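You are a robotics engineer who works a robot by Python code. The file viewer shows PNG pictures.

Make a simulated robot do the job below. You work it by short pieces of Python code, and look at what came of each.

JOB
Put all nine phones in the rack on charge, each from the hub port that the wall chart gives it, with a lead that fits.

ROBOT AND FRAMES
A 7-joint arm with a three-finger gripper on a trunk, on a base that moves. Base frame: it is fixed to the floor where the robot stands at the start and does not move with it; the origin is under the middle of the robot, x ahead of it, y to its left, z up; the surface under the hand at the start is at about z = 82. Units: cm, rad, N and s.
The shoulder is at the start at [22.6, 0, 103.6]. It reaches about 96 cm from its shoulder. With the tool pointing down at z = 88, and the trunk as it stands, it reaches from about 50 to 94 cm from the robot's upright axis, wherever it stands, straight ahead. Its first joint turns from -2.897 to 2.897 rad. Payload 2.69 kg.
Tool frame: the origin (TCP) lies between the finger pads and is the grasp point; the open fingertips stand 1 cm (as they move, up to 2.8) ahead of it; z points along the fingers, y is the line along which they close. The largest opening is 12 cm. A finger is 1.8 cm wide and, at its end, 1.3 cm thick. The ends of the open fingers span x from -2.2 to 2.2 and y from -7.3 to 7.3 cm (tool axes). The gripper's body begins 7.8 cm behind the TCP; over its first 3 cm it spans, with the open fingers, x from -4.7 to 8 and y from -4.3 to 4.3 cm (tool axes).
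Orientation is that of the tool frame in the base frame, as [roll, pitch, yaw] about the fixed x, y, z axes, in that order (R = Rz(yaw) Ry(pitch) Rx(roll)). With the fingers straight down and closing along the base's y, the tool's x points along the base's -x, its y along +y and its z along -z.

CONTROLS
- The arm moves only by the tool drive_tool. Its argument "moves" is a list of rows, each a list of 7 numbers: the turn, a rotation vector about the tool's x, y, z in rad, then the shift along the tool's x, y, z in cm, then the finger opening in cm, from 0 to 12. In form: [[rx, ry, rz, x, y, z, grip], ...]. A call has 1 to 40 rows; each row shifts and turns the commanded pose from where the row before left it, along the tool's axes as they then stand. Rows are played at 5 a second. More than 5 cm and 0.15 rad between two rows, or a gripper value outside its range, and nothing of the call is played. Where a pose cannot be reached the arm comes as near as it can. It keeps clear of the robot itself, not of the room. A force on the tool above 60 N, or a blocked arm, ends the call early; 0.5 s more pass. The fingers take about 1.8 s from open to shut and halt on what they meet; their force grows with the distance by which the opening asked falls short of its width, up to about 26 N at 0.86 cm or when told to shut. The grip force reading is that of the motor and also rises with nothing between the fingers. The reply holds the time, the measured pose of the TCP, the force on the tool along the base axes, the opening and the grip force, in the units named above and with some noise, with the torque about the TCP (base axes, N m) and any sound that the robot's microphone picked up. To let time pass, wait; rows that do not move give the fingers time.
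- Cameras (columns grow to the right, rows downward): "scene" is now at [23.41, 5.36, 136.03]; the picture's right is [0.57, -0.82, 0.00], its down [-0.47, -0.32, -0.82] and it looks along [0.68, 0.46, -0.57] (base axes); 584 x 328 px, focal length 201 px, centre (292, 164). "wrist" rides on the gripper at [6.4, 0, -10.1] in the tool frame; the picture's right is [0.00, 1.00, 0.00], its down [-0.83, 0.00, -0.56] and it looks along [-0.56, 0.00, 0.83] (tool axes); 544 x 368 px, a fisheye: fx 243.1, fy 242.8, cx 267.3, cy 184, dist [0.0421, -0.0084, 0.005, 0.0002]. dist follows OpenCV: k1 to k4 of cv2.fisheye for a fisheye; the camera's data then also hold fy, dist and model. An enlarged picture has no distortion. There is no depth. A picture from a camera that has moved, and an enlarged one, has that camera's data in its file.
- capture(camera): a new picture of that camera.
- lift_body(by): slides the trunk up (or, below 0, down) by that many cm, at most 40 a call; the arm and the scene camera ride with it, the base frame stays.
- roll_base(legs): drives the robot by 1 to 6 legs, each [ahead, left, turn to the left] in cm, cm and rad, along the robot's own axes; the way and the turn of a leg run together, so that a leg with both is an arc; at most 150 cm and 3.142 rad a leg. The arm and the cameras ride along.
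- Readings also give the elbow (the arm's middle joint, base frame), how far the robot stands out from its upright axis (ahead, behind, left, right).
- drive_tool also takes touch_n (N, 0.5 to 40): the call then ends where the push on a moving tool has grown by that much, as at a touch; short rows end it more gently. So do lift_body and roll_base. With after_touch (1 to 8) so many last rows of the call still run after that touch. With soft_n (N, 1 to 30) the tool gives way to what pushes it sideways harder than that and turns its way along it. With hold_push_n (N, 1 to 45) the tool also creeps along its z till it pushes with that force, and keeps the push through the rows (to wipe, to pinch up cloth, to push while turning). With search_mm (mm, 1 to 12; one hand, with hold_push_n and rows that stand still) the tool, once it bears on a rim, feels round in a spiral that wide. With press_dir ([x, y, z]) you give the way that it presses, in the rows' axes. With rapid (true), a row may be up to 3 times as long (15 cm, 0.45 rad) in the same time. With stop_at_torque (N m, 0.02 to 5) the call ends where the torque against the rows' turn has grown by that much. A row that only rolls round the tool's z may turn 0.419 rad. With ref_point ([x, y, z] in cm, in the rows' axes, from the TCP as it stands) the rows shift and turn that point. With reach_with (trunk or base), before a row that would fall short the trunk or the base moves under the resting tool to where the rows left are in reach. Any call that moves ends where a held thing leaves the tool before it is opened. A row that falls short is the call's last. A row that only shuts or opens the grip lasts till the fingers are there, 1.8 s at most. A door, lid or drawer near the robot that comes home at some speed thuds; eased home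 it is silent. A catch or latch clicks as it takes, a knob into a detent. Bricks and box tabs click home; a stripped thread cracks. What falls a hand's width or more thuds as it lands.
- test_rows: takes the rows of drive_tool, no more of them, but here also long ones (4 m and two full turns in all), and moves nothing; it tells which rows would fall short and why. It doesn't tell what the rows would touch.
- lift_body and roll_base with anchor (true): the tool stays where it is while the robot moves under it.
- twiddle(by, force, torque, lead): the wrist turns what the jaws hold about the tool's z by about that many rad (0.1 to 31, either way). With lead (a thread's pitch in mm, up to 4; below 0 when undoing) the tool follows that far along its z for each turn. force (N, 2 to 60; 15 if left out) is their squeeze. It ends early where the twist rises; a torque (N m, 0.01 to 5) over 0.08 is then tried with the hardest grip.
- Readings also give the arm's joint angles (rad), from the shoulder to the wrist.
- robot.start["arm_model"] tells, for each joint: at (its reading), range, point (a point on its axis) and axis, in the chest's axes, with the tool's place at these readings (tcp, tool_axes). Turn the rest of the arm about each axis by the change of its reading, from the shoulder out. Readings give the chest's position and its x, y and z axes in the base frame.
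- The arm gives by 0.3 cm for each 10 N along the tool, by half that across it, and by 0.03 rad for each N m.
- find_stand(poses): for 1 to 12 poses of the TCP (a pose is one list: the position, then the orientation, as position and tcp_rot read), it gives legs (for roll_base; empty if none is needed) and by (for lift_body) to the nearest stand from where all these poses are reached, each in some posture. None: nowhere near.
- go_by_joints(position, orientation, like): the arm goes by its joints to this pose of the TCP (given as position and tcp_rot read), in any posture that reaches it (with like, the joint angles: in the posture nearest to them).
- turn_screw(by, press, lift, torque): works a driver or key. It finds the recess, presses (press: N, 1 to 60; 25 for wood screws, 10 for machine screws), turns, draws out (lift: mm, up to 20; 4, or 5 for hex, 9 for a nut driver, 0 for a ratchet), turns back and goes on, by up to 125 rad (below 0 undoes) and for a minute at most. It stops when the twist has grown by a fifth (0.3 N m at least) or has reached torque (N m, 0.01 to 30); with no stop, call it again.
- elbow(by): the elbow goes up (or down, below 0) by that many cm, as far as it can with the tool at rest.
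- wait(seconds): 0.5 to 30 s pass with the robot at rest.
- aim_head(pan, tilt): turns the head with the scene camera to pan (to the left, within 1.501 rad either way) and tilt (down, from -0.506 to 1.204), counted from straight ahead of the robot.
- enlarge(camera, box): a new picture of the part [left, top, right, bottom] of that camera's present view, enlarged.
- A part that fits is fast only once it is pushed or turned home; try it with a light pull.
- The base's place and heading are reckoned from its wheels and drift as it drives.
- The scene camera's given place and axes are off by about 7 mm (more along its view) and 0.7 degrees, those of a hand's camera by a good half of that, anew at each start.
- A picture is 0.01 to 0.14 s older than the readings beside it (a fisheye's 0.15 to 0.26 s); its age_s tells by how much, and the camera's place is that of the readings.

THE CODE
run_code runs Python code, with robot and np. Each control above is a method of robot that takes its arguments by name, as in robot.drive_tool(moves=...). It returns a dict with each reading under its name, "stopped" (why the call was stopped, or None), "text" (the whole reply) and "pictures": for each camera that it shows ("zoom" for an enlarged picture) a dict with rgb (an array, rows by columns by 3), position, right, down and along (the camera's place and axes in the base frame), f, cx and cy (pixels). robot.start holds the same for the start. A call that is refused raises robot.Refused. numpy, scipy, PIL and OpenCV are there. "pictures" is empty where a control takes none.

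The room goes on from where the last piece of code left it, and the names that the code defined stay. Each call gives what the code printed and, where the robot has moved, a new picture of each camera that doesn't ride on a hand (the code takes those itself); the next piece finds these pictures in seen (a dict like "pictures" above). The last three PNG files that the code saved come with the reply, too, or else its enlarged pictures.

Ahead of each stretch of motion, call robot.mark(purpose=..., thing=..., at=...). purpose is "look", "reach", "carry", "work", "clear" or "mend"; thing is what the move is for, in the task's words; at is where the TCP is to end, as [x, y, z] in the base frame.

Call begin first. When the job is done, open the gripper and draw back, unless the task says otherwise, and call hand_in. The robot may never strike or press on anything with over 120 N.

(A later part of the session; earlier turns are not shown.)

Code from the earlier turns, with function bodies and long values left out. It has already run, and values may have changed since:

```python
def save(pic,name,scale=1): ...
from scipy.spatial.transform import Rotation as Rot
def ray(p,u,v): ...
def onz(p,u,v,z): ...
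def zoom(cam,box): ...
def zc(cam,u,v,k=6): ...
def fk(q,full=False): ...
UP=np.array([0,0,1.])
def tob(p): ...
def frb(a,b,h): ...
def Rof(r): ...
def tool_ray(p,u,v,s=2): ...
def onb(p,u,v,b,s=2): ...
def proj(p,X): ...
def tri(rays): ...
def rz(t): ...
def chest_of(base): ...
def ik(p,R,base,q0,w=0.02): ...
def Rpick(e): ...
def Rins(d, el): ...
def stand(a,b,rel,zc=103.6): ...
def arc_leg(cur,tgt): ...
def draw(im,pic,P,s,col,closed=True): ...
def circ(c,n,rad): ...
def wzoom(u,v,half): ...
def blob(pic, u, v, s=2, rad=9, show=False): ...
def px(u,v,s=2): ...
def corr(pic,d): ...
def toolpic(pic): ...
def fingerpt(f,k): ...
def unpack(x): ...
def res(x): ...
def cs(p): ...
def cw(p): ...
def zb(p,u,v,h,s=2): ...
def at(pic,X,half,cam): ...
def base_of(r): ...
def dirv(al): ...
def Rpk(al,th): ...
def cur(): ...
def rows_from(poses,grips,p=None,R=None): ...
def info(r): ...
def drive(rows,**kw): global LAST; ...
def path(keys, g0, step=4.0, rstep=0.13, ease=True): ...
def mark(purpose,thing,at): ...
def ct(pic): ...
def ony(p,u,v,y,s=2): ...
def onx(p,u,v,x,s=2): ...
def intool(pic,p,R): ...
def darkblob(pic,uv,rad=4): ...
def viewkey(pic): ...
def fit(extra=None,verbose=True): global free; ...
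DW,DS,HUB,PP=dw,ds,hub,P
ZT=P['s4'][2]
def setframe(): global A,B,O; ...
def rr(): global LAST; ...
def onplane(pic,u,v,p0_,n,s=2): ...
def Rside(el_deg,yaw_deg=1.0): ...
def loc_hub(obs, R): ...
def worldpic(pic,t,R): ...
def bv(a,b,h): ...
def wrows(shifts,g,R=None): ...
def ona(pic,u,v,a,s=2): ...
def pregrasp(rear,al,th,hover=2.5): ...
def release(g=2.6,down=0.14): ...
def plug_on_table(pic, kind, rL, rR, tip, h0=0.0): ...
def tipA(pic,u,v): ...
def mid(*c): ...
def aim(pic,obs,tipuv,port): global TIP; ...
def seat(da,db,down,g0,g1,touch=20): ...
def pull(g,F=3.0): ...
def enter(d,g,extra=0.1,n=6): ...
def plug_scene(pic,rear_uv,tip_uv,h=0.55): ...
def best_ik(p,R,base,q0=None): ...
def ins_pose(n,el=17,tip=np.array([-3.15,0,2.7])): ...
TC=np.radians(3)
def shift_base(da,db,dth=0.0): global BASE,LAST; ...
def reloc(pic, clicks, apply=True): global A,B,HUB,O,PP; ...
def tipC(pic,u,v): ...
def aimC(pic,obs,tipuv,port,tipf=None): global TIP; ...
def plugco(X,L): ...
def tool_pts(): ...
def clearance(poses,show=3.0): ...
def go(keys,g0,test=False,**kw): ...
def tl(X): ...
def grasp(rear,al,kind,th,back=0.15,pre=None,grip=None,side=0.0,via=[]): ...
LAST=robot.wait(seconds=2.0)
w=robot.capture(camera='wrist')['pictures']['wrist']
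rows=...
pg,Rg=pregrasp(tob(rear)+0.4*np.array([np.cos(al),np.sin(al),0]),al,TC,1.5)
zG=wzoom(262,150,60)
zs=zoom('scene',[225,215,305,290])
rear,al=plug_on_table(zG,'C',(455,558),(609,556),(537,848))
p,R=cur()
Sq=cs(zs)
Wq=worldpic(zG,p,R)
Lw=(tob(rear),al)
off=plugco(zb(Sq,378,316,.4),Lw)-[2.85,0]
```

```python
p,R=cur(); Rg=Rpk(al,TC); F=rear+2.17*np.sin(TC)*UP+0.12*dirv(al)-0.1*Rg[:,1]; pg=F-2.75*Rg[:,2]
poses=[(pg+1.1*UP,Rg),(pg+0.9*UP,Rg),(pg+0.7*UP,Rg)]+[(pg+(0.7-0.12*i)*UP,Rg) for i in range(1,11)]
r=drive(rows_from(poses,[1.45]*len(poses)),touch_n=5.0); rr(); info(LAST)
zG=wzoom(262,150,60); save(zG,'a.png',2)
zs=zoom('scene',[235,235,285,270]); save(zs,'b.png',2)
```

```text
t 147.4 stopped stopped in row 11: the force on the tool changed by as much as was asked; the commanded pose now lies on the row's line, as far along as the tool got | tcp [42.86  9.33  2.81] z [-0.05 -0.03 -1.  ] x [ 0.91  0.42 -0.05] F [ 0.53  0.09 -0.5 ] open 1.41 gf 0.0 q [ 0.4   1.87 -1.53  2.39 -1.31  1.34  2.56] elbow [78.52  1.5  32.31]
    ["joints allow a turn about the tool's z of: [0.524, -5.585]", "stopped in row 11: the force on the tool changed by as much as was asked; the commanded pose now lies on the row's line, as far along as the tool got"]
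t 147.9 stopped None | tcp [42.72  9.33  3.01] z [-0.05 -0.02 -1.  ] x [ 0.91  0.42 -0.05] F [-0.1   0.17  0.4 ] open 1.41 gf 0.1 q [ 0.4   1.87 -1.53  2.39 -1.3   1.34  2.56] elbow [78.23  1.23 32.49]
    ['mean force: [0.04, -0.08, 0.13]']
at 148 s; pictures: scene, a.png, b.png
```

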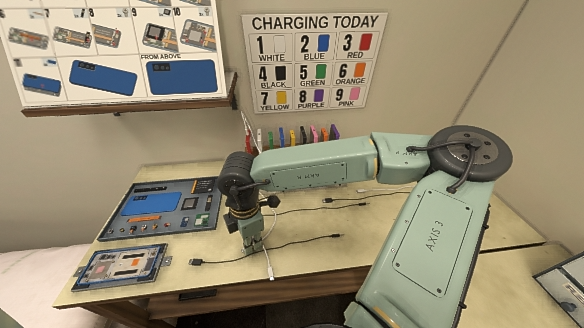

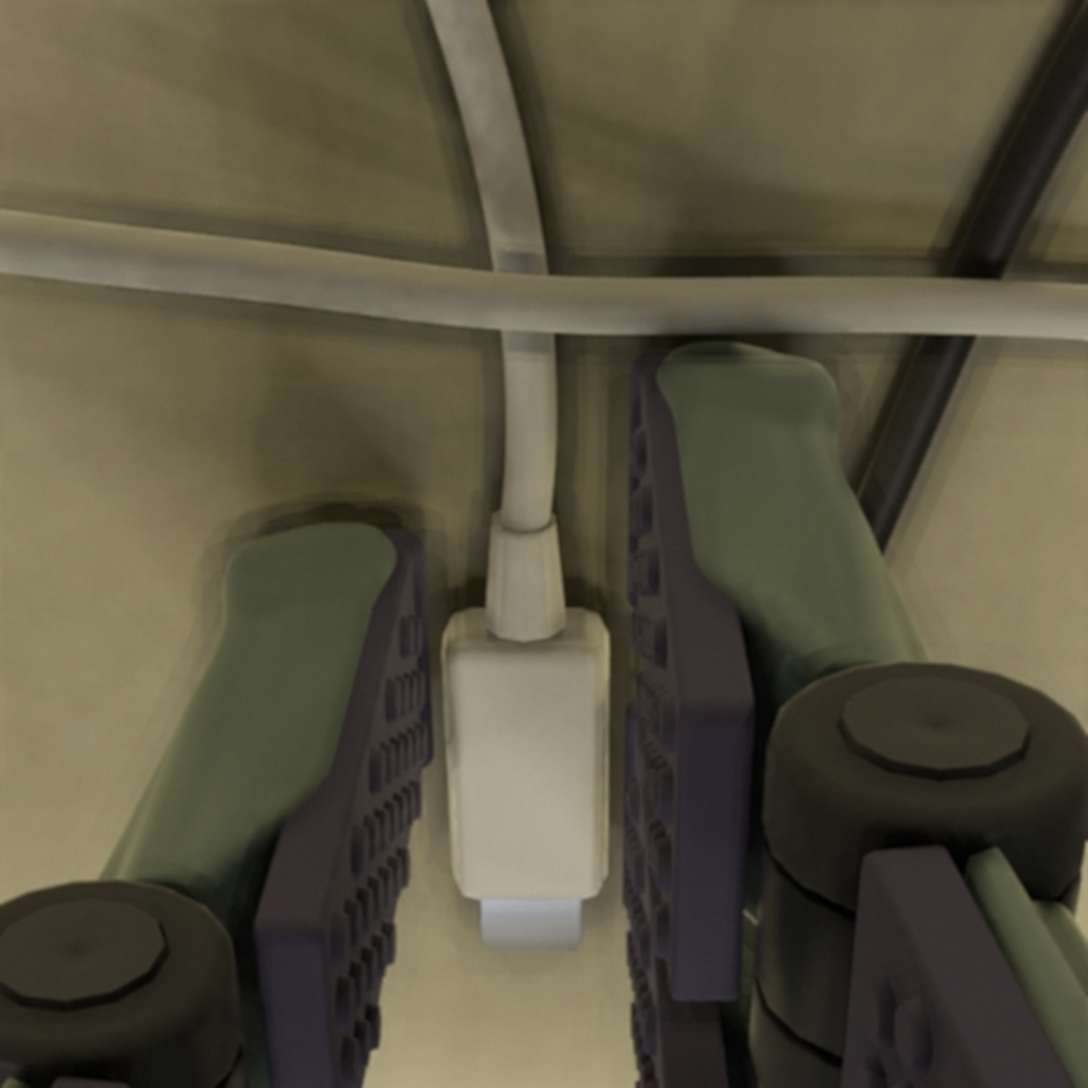

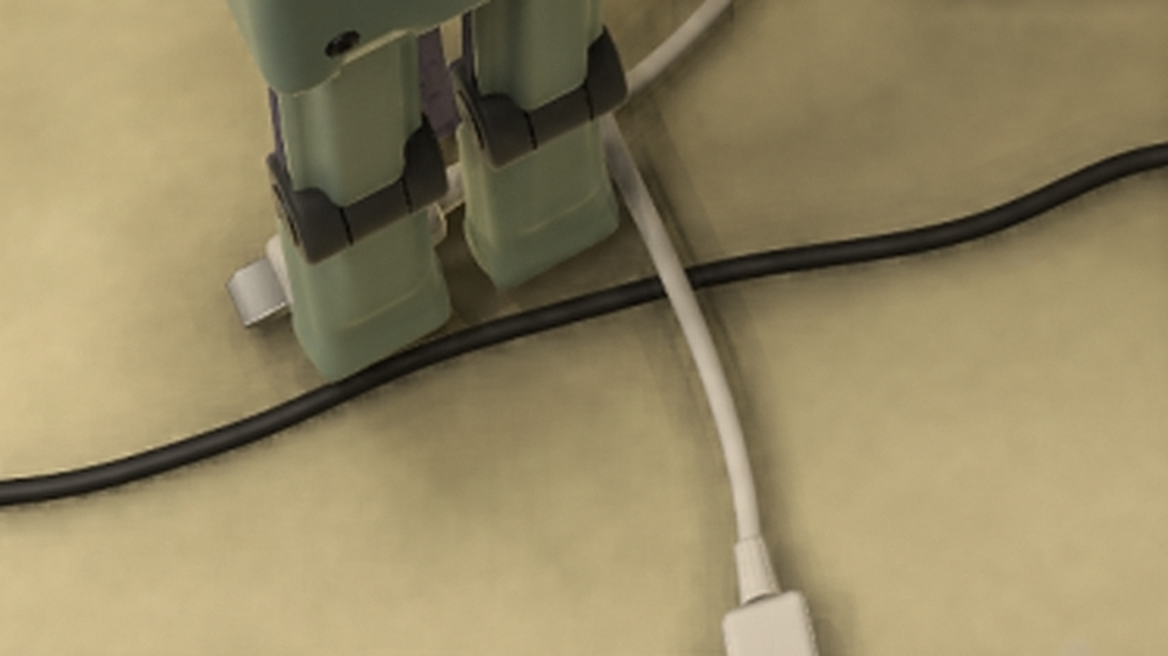

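```python
t_=tipC(zG,532,949); print(t_)
r=drive([[0,0,0,max(t_[0]+3.04,0),0,0.0,1.45],[0,0,0,0,0,0.07,1.1],[0,0,0,0,0,0.05,0.65],[0,0,0,0,0,0,0.65],[0,0,0,0,0,0,0.65]]); rr()
zC=wzoom(262,180,50); save(zC,'a.png',2)
```

```text
[-2.59 -0.01  2.71]
t 149.4 stopped None | tcp [43.06  9.62  3.14] z [-0.05 -0.02 -1.  ] x [ 0.91  0.42 -0.05] F [ 0.58 -0.58  8.5 ] open 0.71 gf 2.6 q [ 0.41  1.87 -1.52  2.39 -1.31  1.34  2.55] elbow [78.99  1.52 32.61]
    ['mean force: [0.12, 0.63, 7.55]', "joints allow a turn about the tool's z of: [0.524, -5.585]"]
at 150 s; pictures: scene, a.png
```

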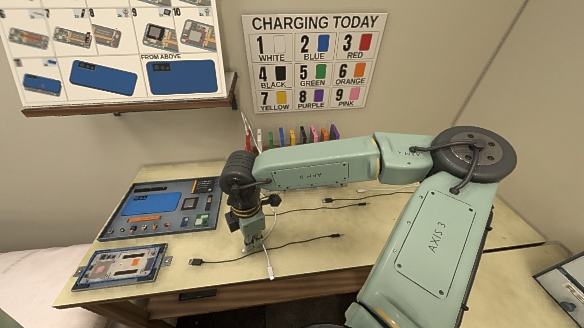

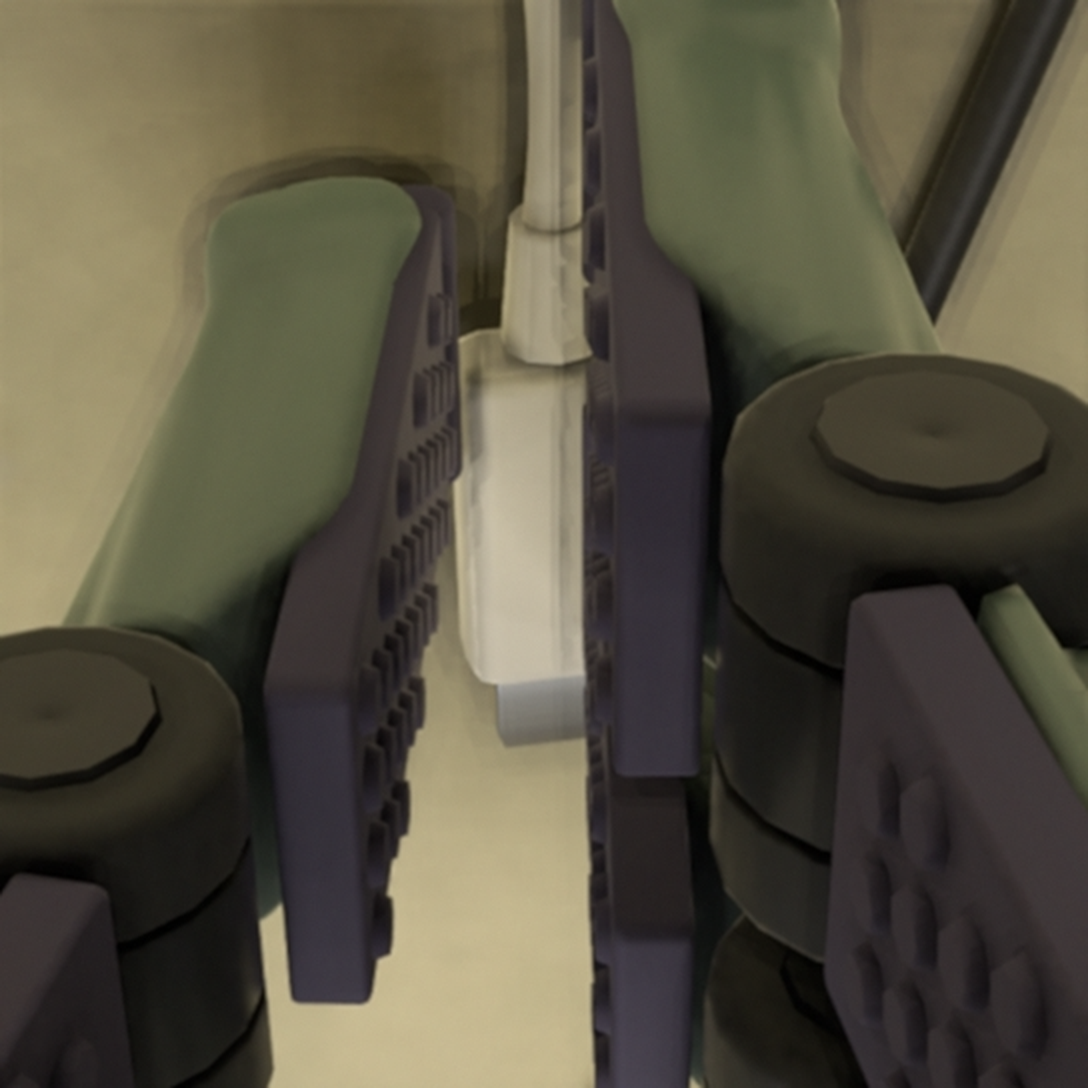

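```python
mark('mend','small plug of the lead from port 1',cur()[0]+cur()[1]@[-0.8,-2,0])
r=drive([[0,0,0,-0.2,-0.5,0,0.65],[0,0,0,-0.3,-0.8,0,0.65],[0,0,0,-0.3,-0.7,0,0.65],[0,0,0,0,0,0,0.65]]); rr()
zC=wzoom(262,180,50); save(zC,'a.png',2)
zs=zoom('scene',[230,230,290,275]); save(zs,'b.png',2)
```

```text
t 150.9 stopped stopped in row 3: the held thing left the tool; the commanded pose is now the measured one | tcp [42.59 10.15  3.17] z [-0.05 -0.02 -1.  ] x [ 0.91  0.42 -0.05] F [ 0.89 -0.51  0.5 ] open 0.6 gf 0.0 q [ 0.38  1.87 -1.53  2.37 -1.3   1.34  2.55] elbow [78.1   2.15 32.63]
    ["joints allow a turn about the tool's z of: [0.524, -5.585]", 'stopped in row 3: the held thing left the tool; the commanded pose is now the measured one']
at 152 s; pictures: scene, a.png, b.png
```

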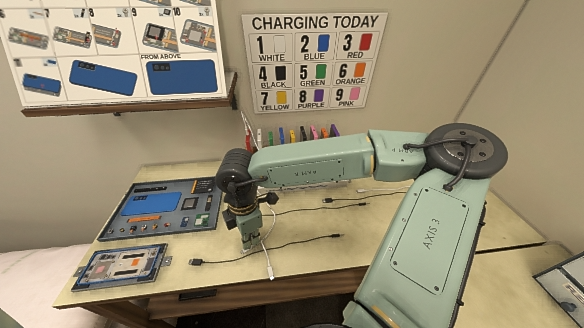

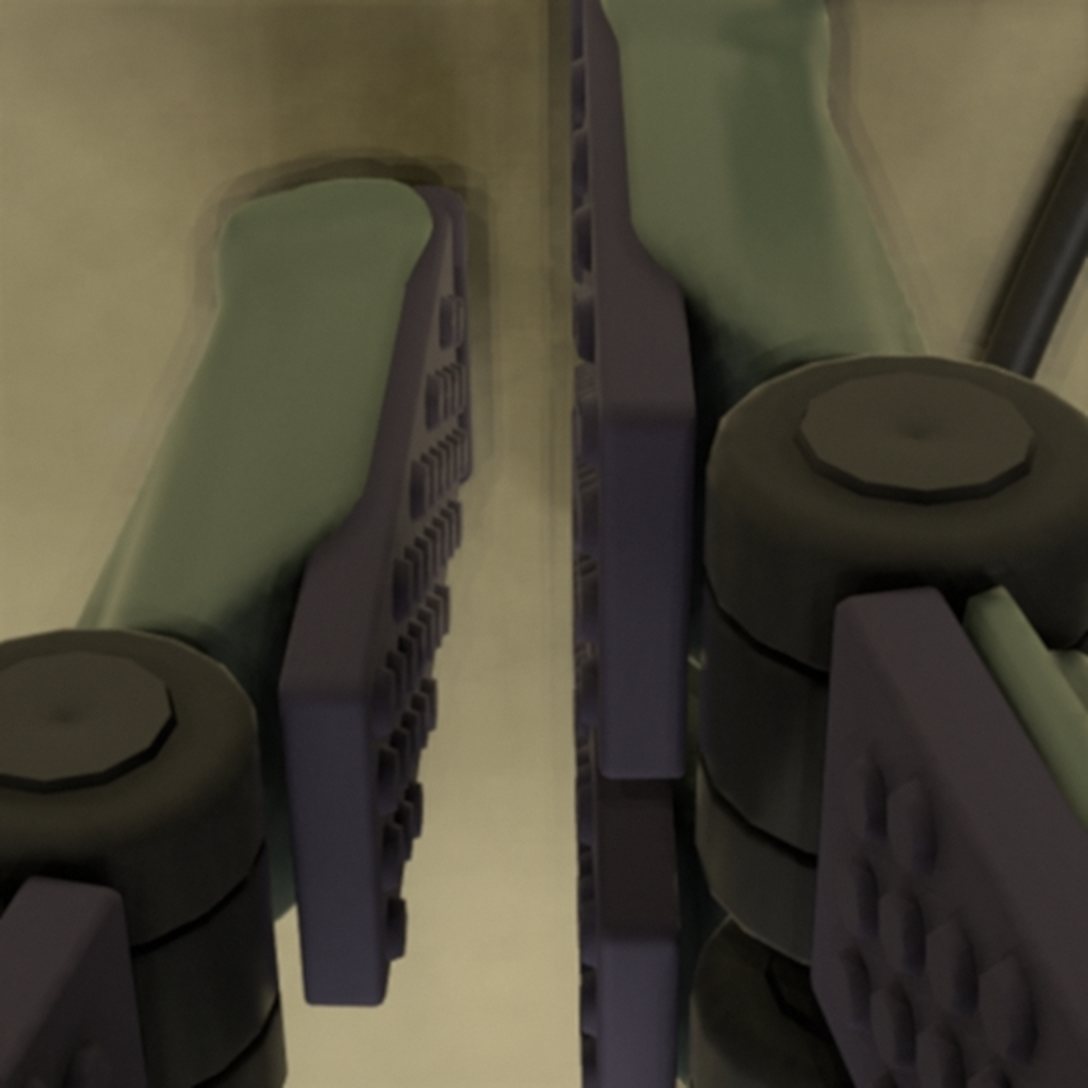

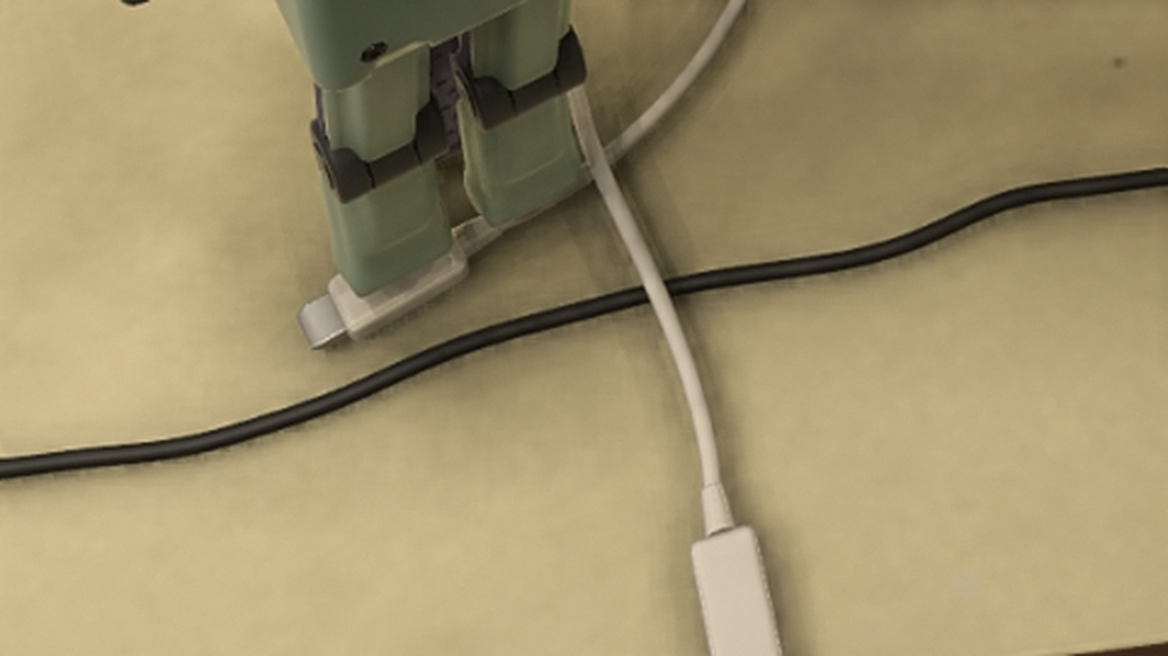

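```python
p,R=cur(); pg2=pg+0.9*UP
r=drive(rows_from([(p+0.55*UP,R),(pg2,Rg),(pg2,Rg)],[1.0,1.5,1.5])); rr()
zG=wzoom(262,150,60); save(zG,'a.png',2)
```

```text
t 152.2 stopped None | tcp [42.89  9.65  4.07] z [-0.05 -0.03 -1.  ] x [ 0.91  0.42 -0.05] F [ 0.14 -0.62  0.2 ] open 1.47 gf 0.1 q [ 0.4   1.88 -1.5   2.38 -1.27  1.35  2.55] elbow [78.53  1.36 32.92]
    ["joints allow a turn about the tool's z of: [0.524, -5.585]"]
at 153 s; pictures: scene, a.png
```

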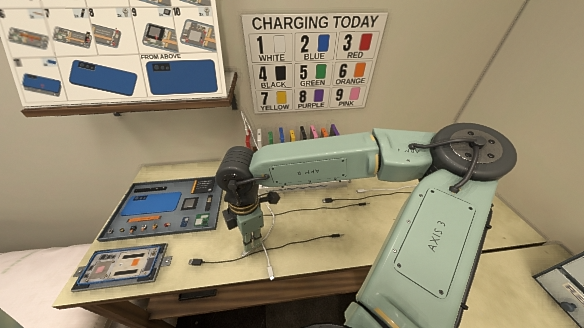

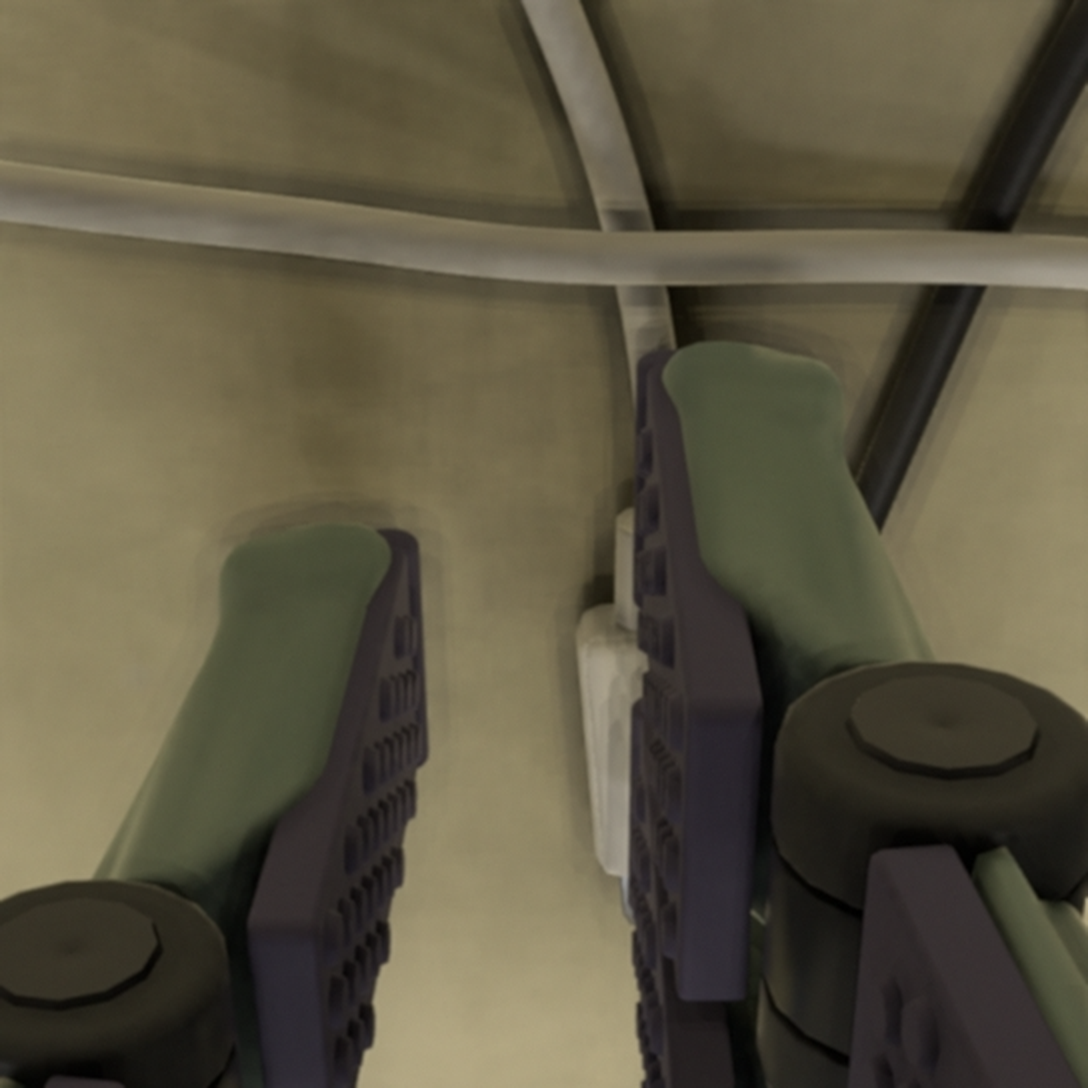

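```python
p,R=cur(); Wq=worldpic(zG,p,R); print('plug left edge',tl(onz(Wq,*px(578,640),ZT+.5)),tl(onz(Wq,*px(598,850),ZT+.5)))
zs=zoom('scene',[200,230,290,280]); save(zs,'b.png',2)
R0=Rpk(al+np.radians(2),0); c=p+R@[-5.9,-2.6,0]; c[2]=ZT+2.8
mark('mend','small plug of the lead from port 1, and the black lead against it',c+R0@[0,3.5,0])
poses=[(0.6*p+0.4*(c+1.3*UP),R),(c+1.2*UP,R0),(c+0.7*UP,R0),(c+0.35*UP,R0)]+[(c+(0.35-0.1*i)*UP,R0) for i in range(1,10)]
r=drive(rows_from(poses[:2]+[poses[1]],[2.2]*3))
rows=rows_from(poses[2:],[2.2]*len(poses[2:]))+[[0,0,0,0,0.7,-0.01,2.2],[0,0,0,0,1.1,0,2.2],[0,0,0,0,1.1,0,2.2],[0,0,0,0,0.7,0,2.2]]
r=drive(rows,touch_n=2.0,after_touch=4); rr(); info(LAST)
zG=wzoom(262,115,65); save(zG,'a.png',2)
w=robot.capture(camera='wrist')['pictures']['wrist']; save(w,'c.png',2)
```

```text
plug left edge [-0.39  0.34  3.59] [-2.37  0.5   3.7 ]
t 153.6 stopped None | tcp [36.51  9.5   3.74] z [ 0.  0. -1.] x [0.89 0.45 0.  ] F [ 0.   0.  -0.5] open 2.19 gf 0.0 q [ 0.15  1.93 -1.55  2.31 -1.29  1.34  2.69] elbow [71.71  6.65 34.37]
    ["joints allow a turn about the tool's z of: [0.349, -5.76]"]
t 157.2 stopped None | tcp [37.98  6.37  2.87] z [-0.  0. -1.] x [ 0.89  0.45 -0.  ] F [1.06 0.17 0.  ] open 2.19 gf 0.1 q [ 0.2   1.94 -1.54  2.43 -1.31  1.31  2.75] elbow [73.09  5.6  34.93]
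    ["joints allow a turn about the tool's z of: [0.175, -5.76]", 'a touch in row 10; it went on from row 12']
t 157.8 stopped None | tcp [37.96  6.41  2.86] z [-0. -0. -1.] x [ 0.89  0.45 -0.  ] F [-0.39  0.46  0.2 ] open 2.19 gf 0.0 q [ 0.2   1.94 -1.55  2.43 -1.31  1.31  2.75] elbow [73.1   5.82 34.59]
    ['mean force: [-0.19, -0.54, 0.46]']
at 158 s; pictures: scene, b.png, a.png, c.png
```

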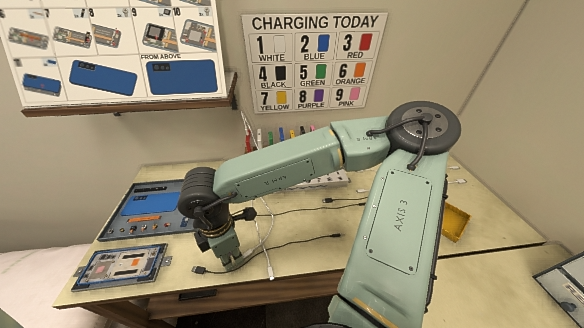

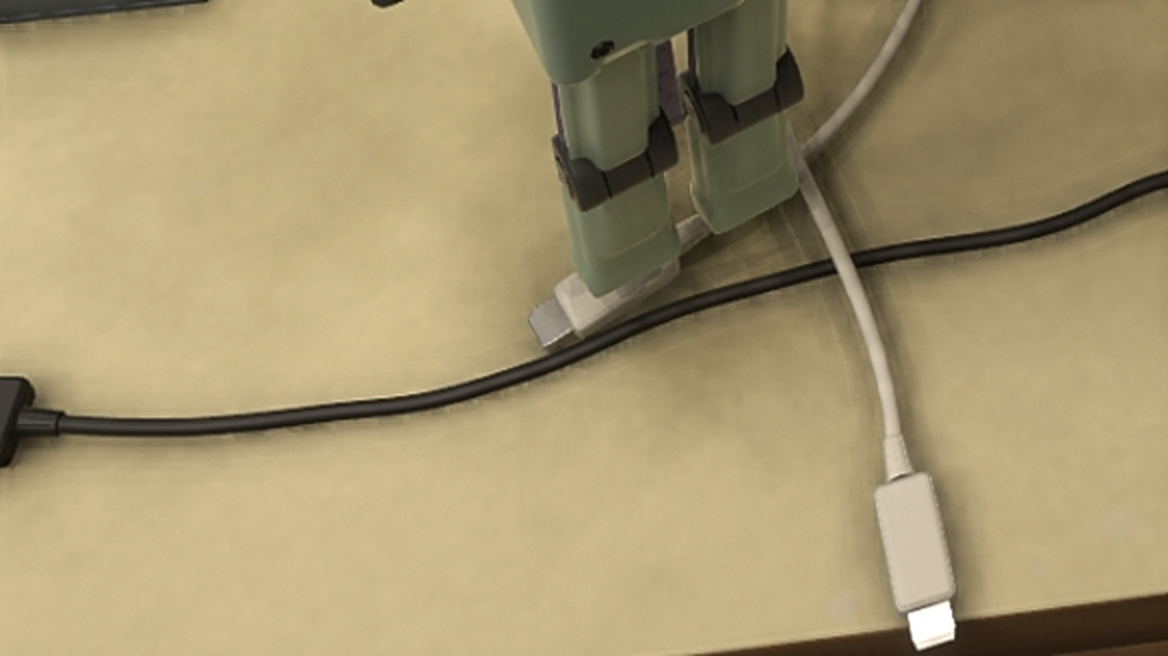

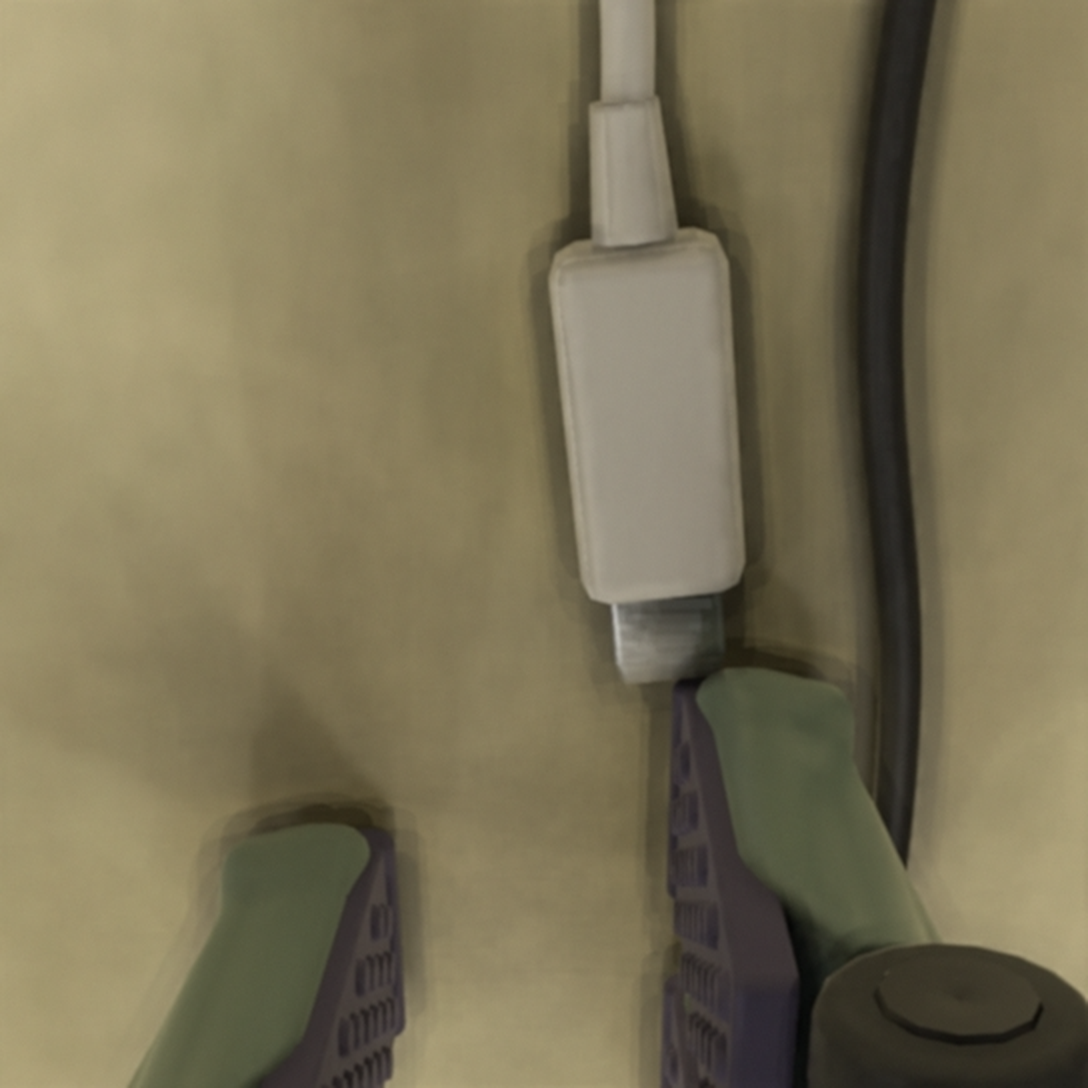

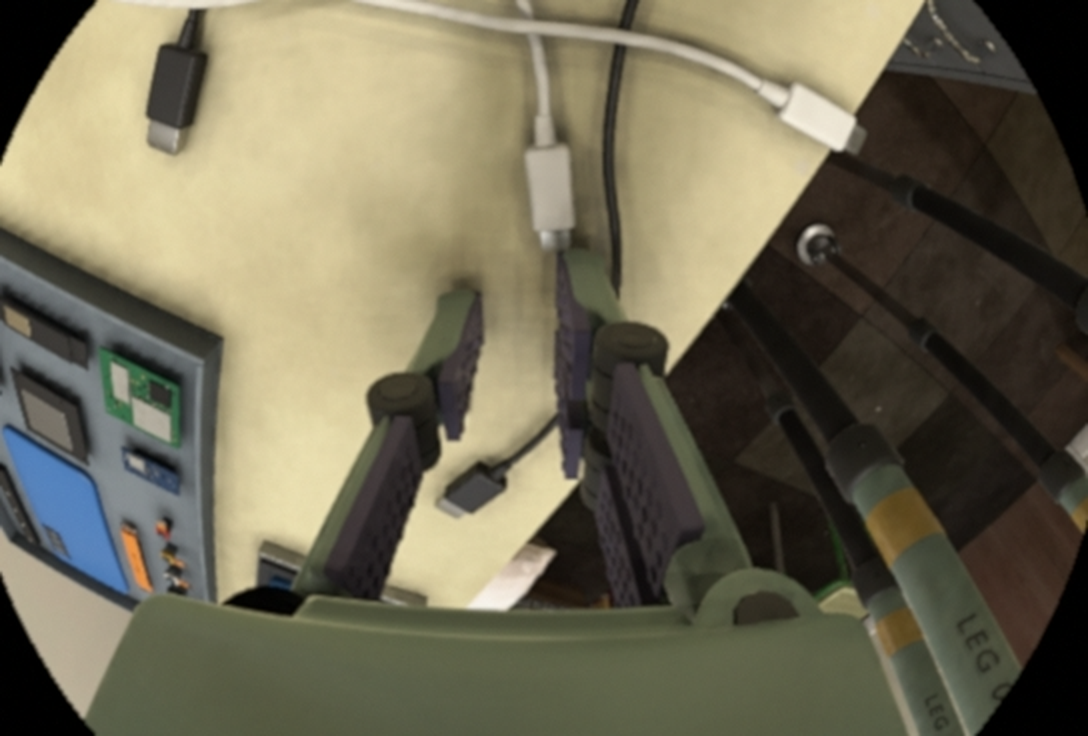

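```python
rear,al2=plug_on_table(zG,'C',(550,275),(729,262),(672,680))
p,R=cur(); t_=tl(rear); dth=Rot.from_matrix(R.T@Rpk(al2,0)).as_rotvec()[2]; print(dth)
rows=[[0,0,0,-0.1,0.7,-0.01,2.6],[0,0,0,0,0.45,0,2.6],[0,0,0,0.8,0,0,2.6],[0,0,0,1.5,0,0,2.6],[0,0,0,1.5,0,0,2.4],[0,0,0,t_[0]+0.2-3.7,-0.1,0,2.2],[0,0,0,0,0,0,2.2]]
r=drive(rows); rr()
zG=wzoom(262,160,55); save(zG,'a.png',2)
```

```text
width 1.15 length 2.88 rear [42.88  8.06  0.  ] azimuth -147.0 in tool [5.13 0.76 2.86]
-0.10518225309026118
t 159.4 stopped None | tcp [43.13  7.95  2.85] z [-0. -0. -1.] x [ 0.89  0.45 -0.  ] F [ 0.57  0.22 -0.5 ] open 2.17 gf 0.0 q [ 0.39  1.92 -1.53  2.44 -1.31  1.33  2.59] elbow [77.89  1.79 34.5 ]
    ["joints allow a turn about the tool's z of: [0.349, -5.585]"]
at 160 s; pictures: scene, a.png
```

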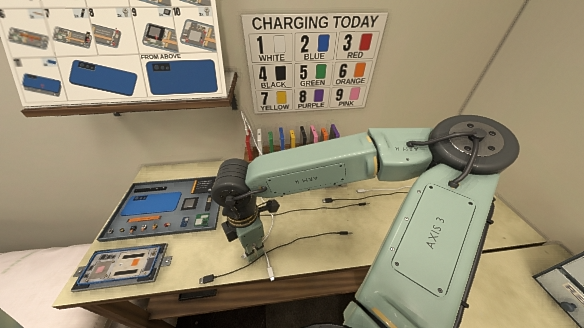

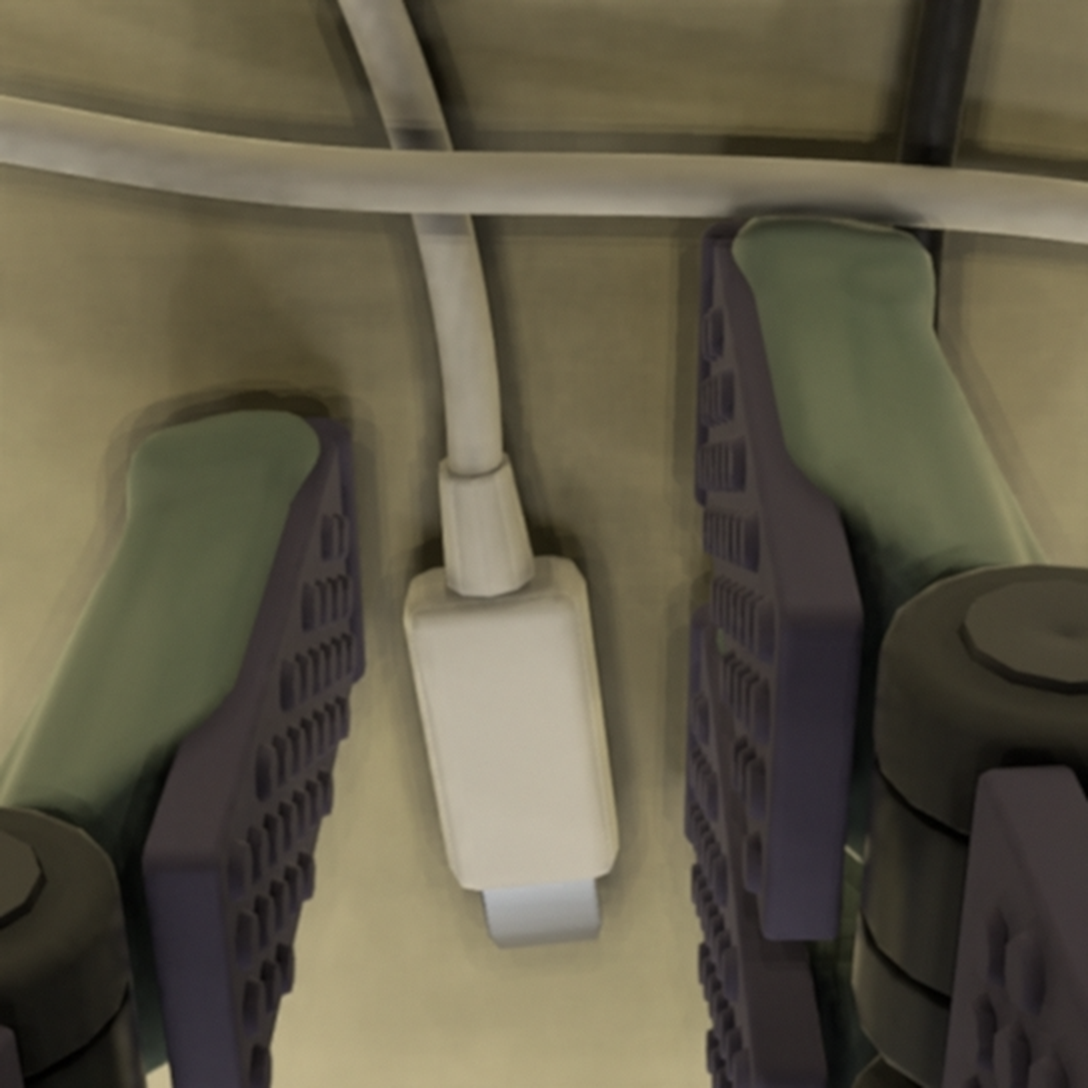

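```python
rear,al2=plug_on_table(zG,'C',(405,614),(585,590),(547,943))
p,R=cur(); t_=tl(rear); dth=Rot.from_matrix(R.T@Rpk(al2,0)).as_rotvec()[2]
r=drive([[0,0,dth,t_[0]+0.17,t_[1],0.03,1.8],[0,0,0,0,0,0.07,1.3],[0,0,0,0,0,0.08,0.65],[0,0,0,0,0,0,0.65],[0,0,0,0,0,0,0.65]]); rr()
zC=wzoom(262,180,50); save(zC,'a.png',2)
```

```text
width 1.15 length 2.89 rear [42.97  8.11  0.  ] azimuth -147.3 in tool [-0.06 -0.19  2.85]
t 161.4 stopped None | tcp [43.24  8.02  2.73] z [-0.  0. -1.] x [ 0.84  0.54 -0.  ] F [0.7  0.77 3.  ] open 1.22 gf 14.1 q [ 0.39  1.91 -1.53  2.44 -1.32  1.33  2.48] elbow [78.16  1.74 33.91]
    ['mean force: [0.73, 1.09, 2.81]', "joints allow a turn about the tool's z of: [0.524, -5.585]"]
at 162 s; pictures: scene, a.png
```

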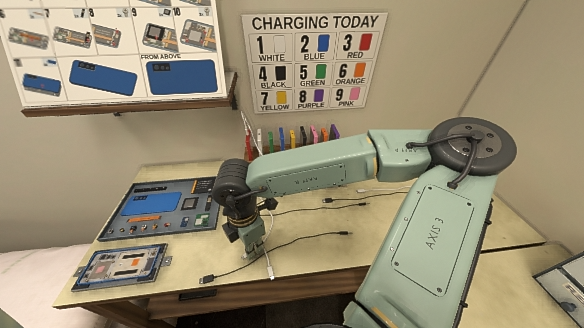

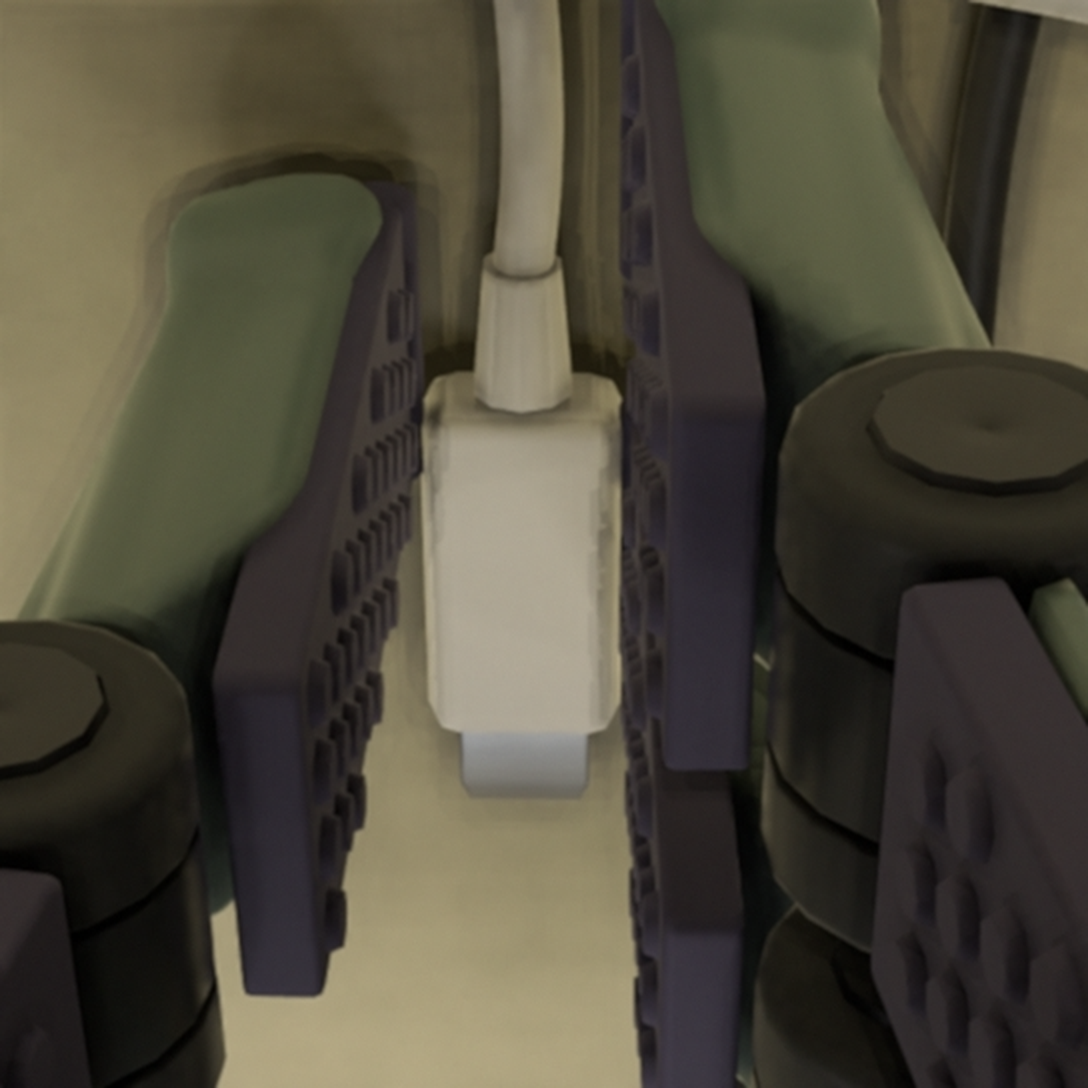

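```python
def tipC0(pic,u,v): return onz(ct(pic),*px(u,v),2.37)+np.array([0,0,0.07])
TIP=tipC0(zC,525,797); print(TIP)
G=0.65
p,R=cur(); Rf=Rside(16.5,0.3)
pf=PP['white']+1.2*UP-Rf@TIP-bv(0.2,-0.3,0.1)
mark('carry','small plug of the lead from port 1 to the white phone',pf-1.9*UP)
keys=[(p+3*UP+bv(-2.5,0,0),R,G),(frb(37,10,15),Rpk(np.radians(-125),0),G),(frb(43,15,23),Rins(dirv(np.radians(115)),np.radians(78)),G),(frb(53,25,25),Rins(dirv(np.radians(165)),np.radians(42)),G),(frb(54,38,24),Rside(20,3),G),(frb(49.5,40.5,22.6),Rf,G),(pf,Rf,G)]
r=go(keys,G,rstep=0.145); rr()
zD=wzoom(262,212,55); save(zD,'b.png',2)
zs=zoom('scene',[190,95,400,300]); save(zs,'a.png',2.5)
```

```text
[-3.14 -0.01  2.44]
clearance {'shelf': (2.6, 11), 'wall': (1.8, 24), 'phones': (1.8, 25), 'table': (1.4, 0)} of 26
26 rows; test: every row is in reach
t 167.6 stopped None | tcp [47.88 40.78 20.67] z [-0.96  0.01 -0.28] x [-0.28 -0.    0.96] F [-0.17 -0.1   0.3 ] open 1.25 gf 13.6 q [ 0.11  1.24 -0.76  1.13 -1.06  1.59 -1.06] elbow [72.37  7.83 12.3 ]
    ["joints allow a turn about the tool's z of: [4.887, -1.92]"]
at 168 s; pictures: scene, b.png, a.png
```

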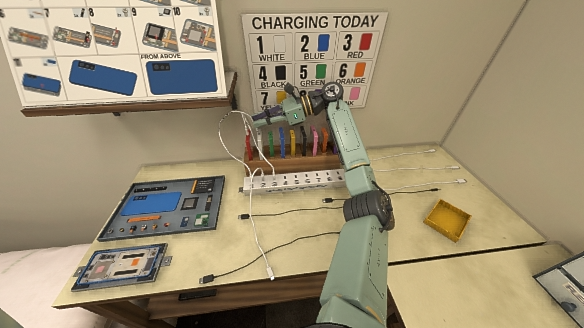

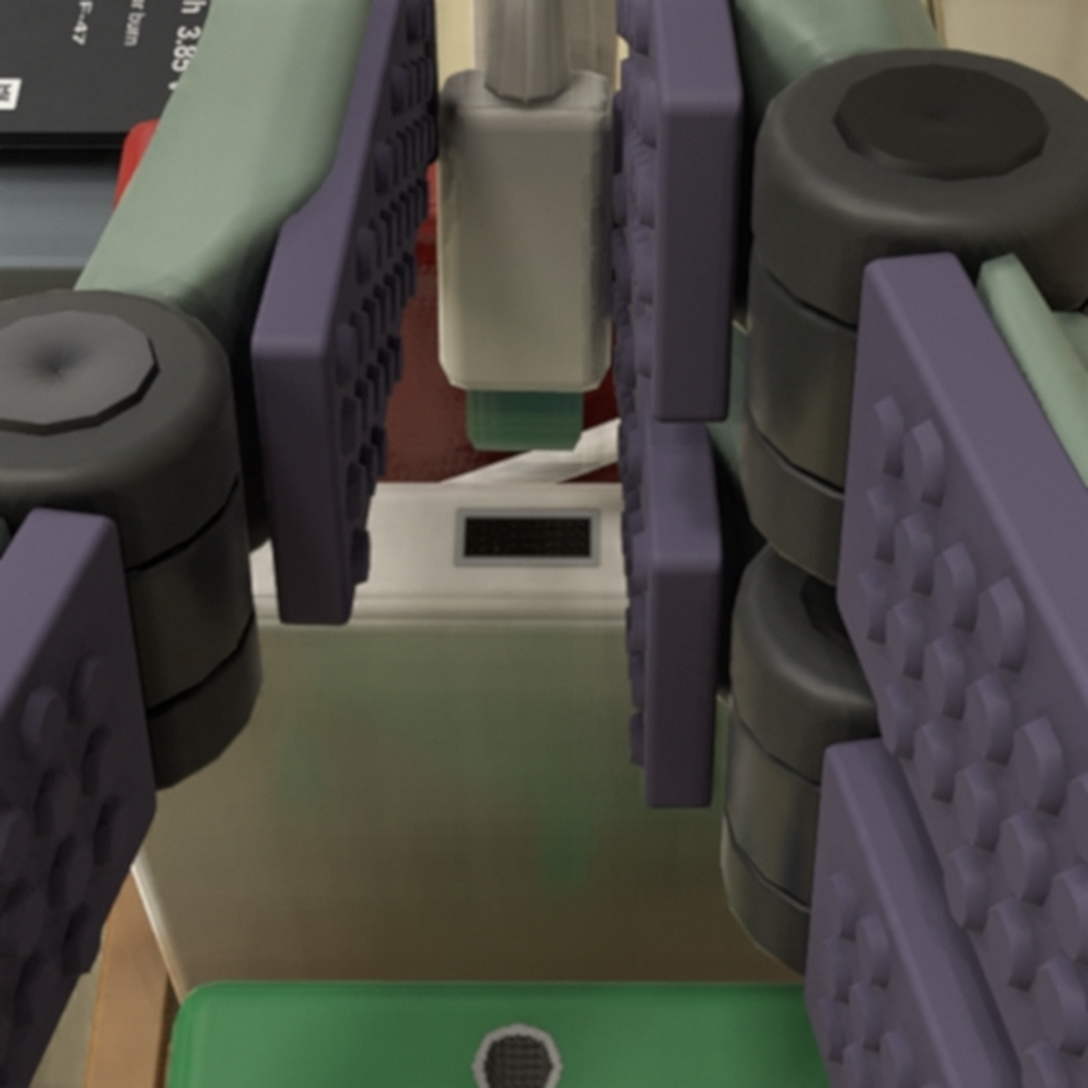

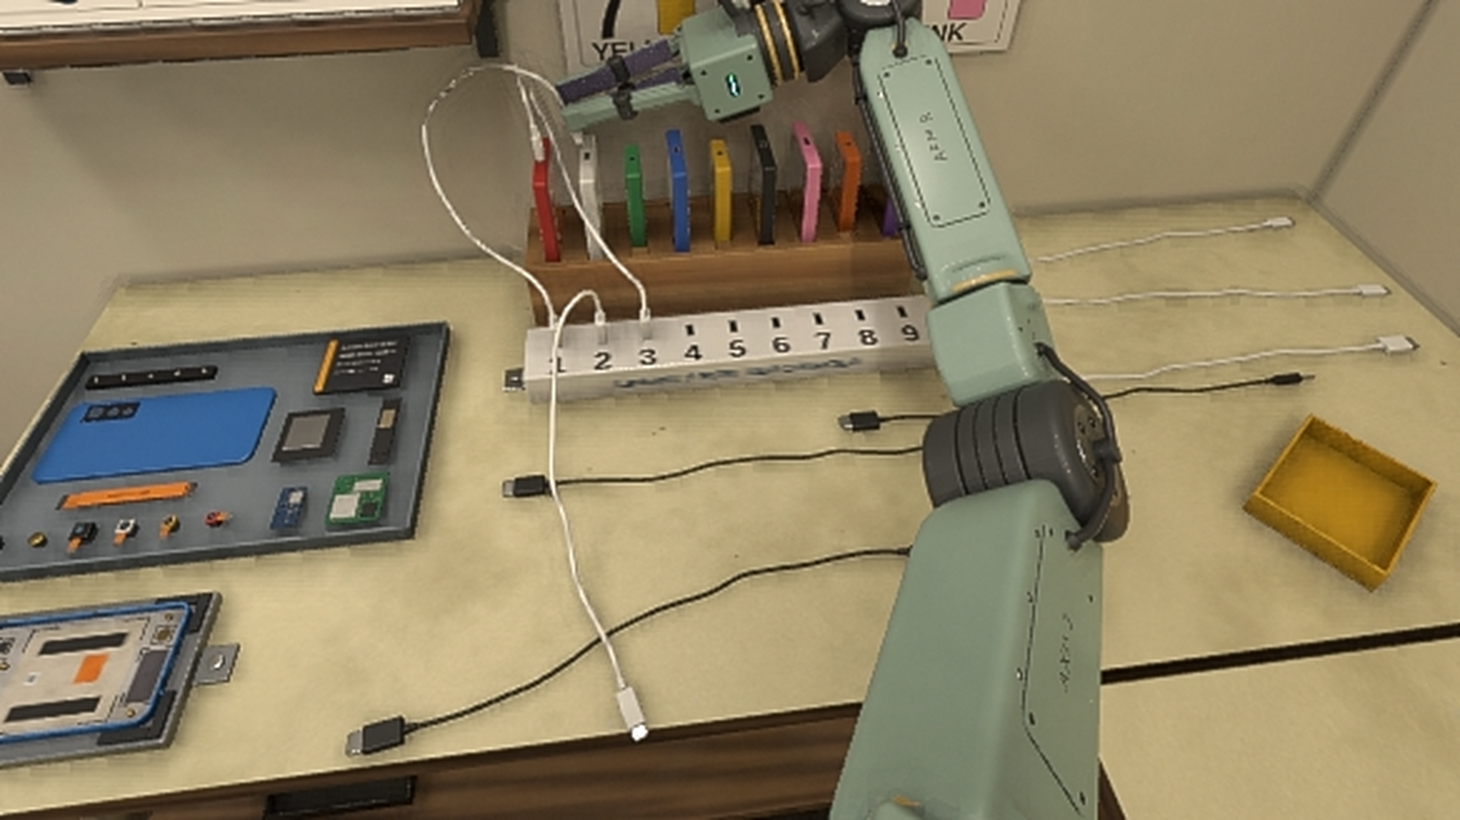

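```python
zE=wzoom(260,262,20); uvg=blob(zE,*(np.array(proj(ct(zE),(lambda o,d:o+d*12)(*ray(ct(zD),*px(518,1066)))))*2),rad=70); print(uvg); save(zE,'a.png',1)
d=aimC(zD,[(zD,px(464.5,537.5),'white_f'),(zD,px(590.5,536.5),'white_b'),(zE,uvg,'green')],(525,449),'white',tipC0)
```

```text
[264.03 308.65]
tool by ports [48.11 40.44 20.69] reading [47.88 40.77 20.63] res [-0.33 -0.28 -0.67  0.23  0.89  0.05] TIP [-3.15 -0.04  2.44] tip at [46.68 40.41 16.97] to go [-0.   -0.02 -1.24]
at 168 s; pictures: a.png
```

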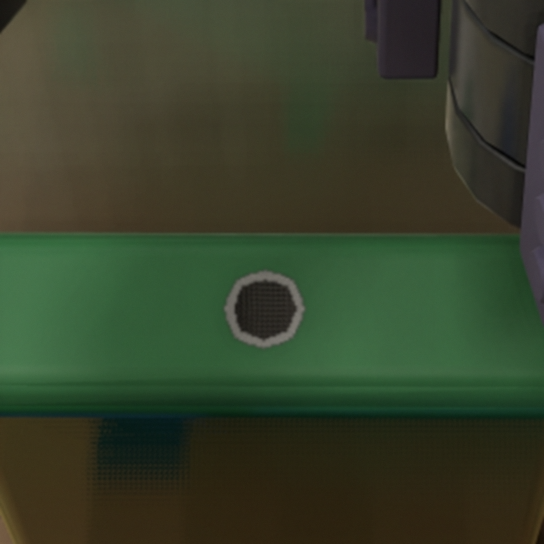

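```python
mark('work','push the small plug into the white phone',cur()[0]+bv(*d)+bv(0.7,0,-0.7))
zD=enter(d,G,extra=0.05)
zF=wzoom(260,200,20); save(zF,'a.png',2)
```

```text
t 169.6 stopped stopped in row 4: the force on the tool changed by as much as was asked; the commanded pose now lies on the row's line, as far along as the tool got | tcp [47.89 40.59 19.67] z [-0.96  0.   -0.29] x [-0.29  0.    0.96] F [ 0.72 -1.2  -0.7 ] open 1.25 gf 14.5 q [ 0.11  1.22 -0.77  1.14 -1.06  1.59 -1.07] elbow [72.23  7.47 11.82]
    ["joints allow a turn about the tool's z of: [4.887, -1.92]", "stopped in row 4: the force on the tool changed by as much as was asked; the commanded pose now lies on the row's line, as far along as the tool got"]
at 170 s; pictures: scene, b.png, a.png
```

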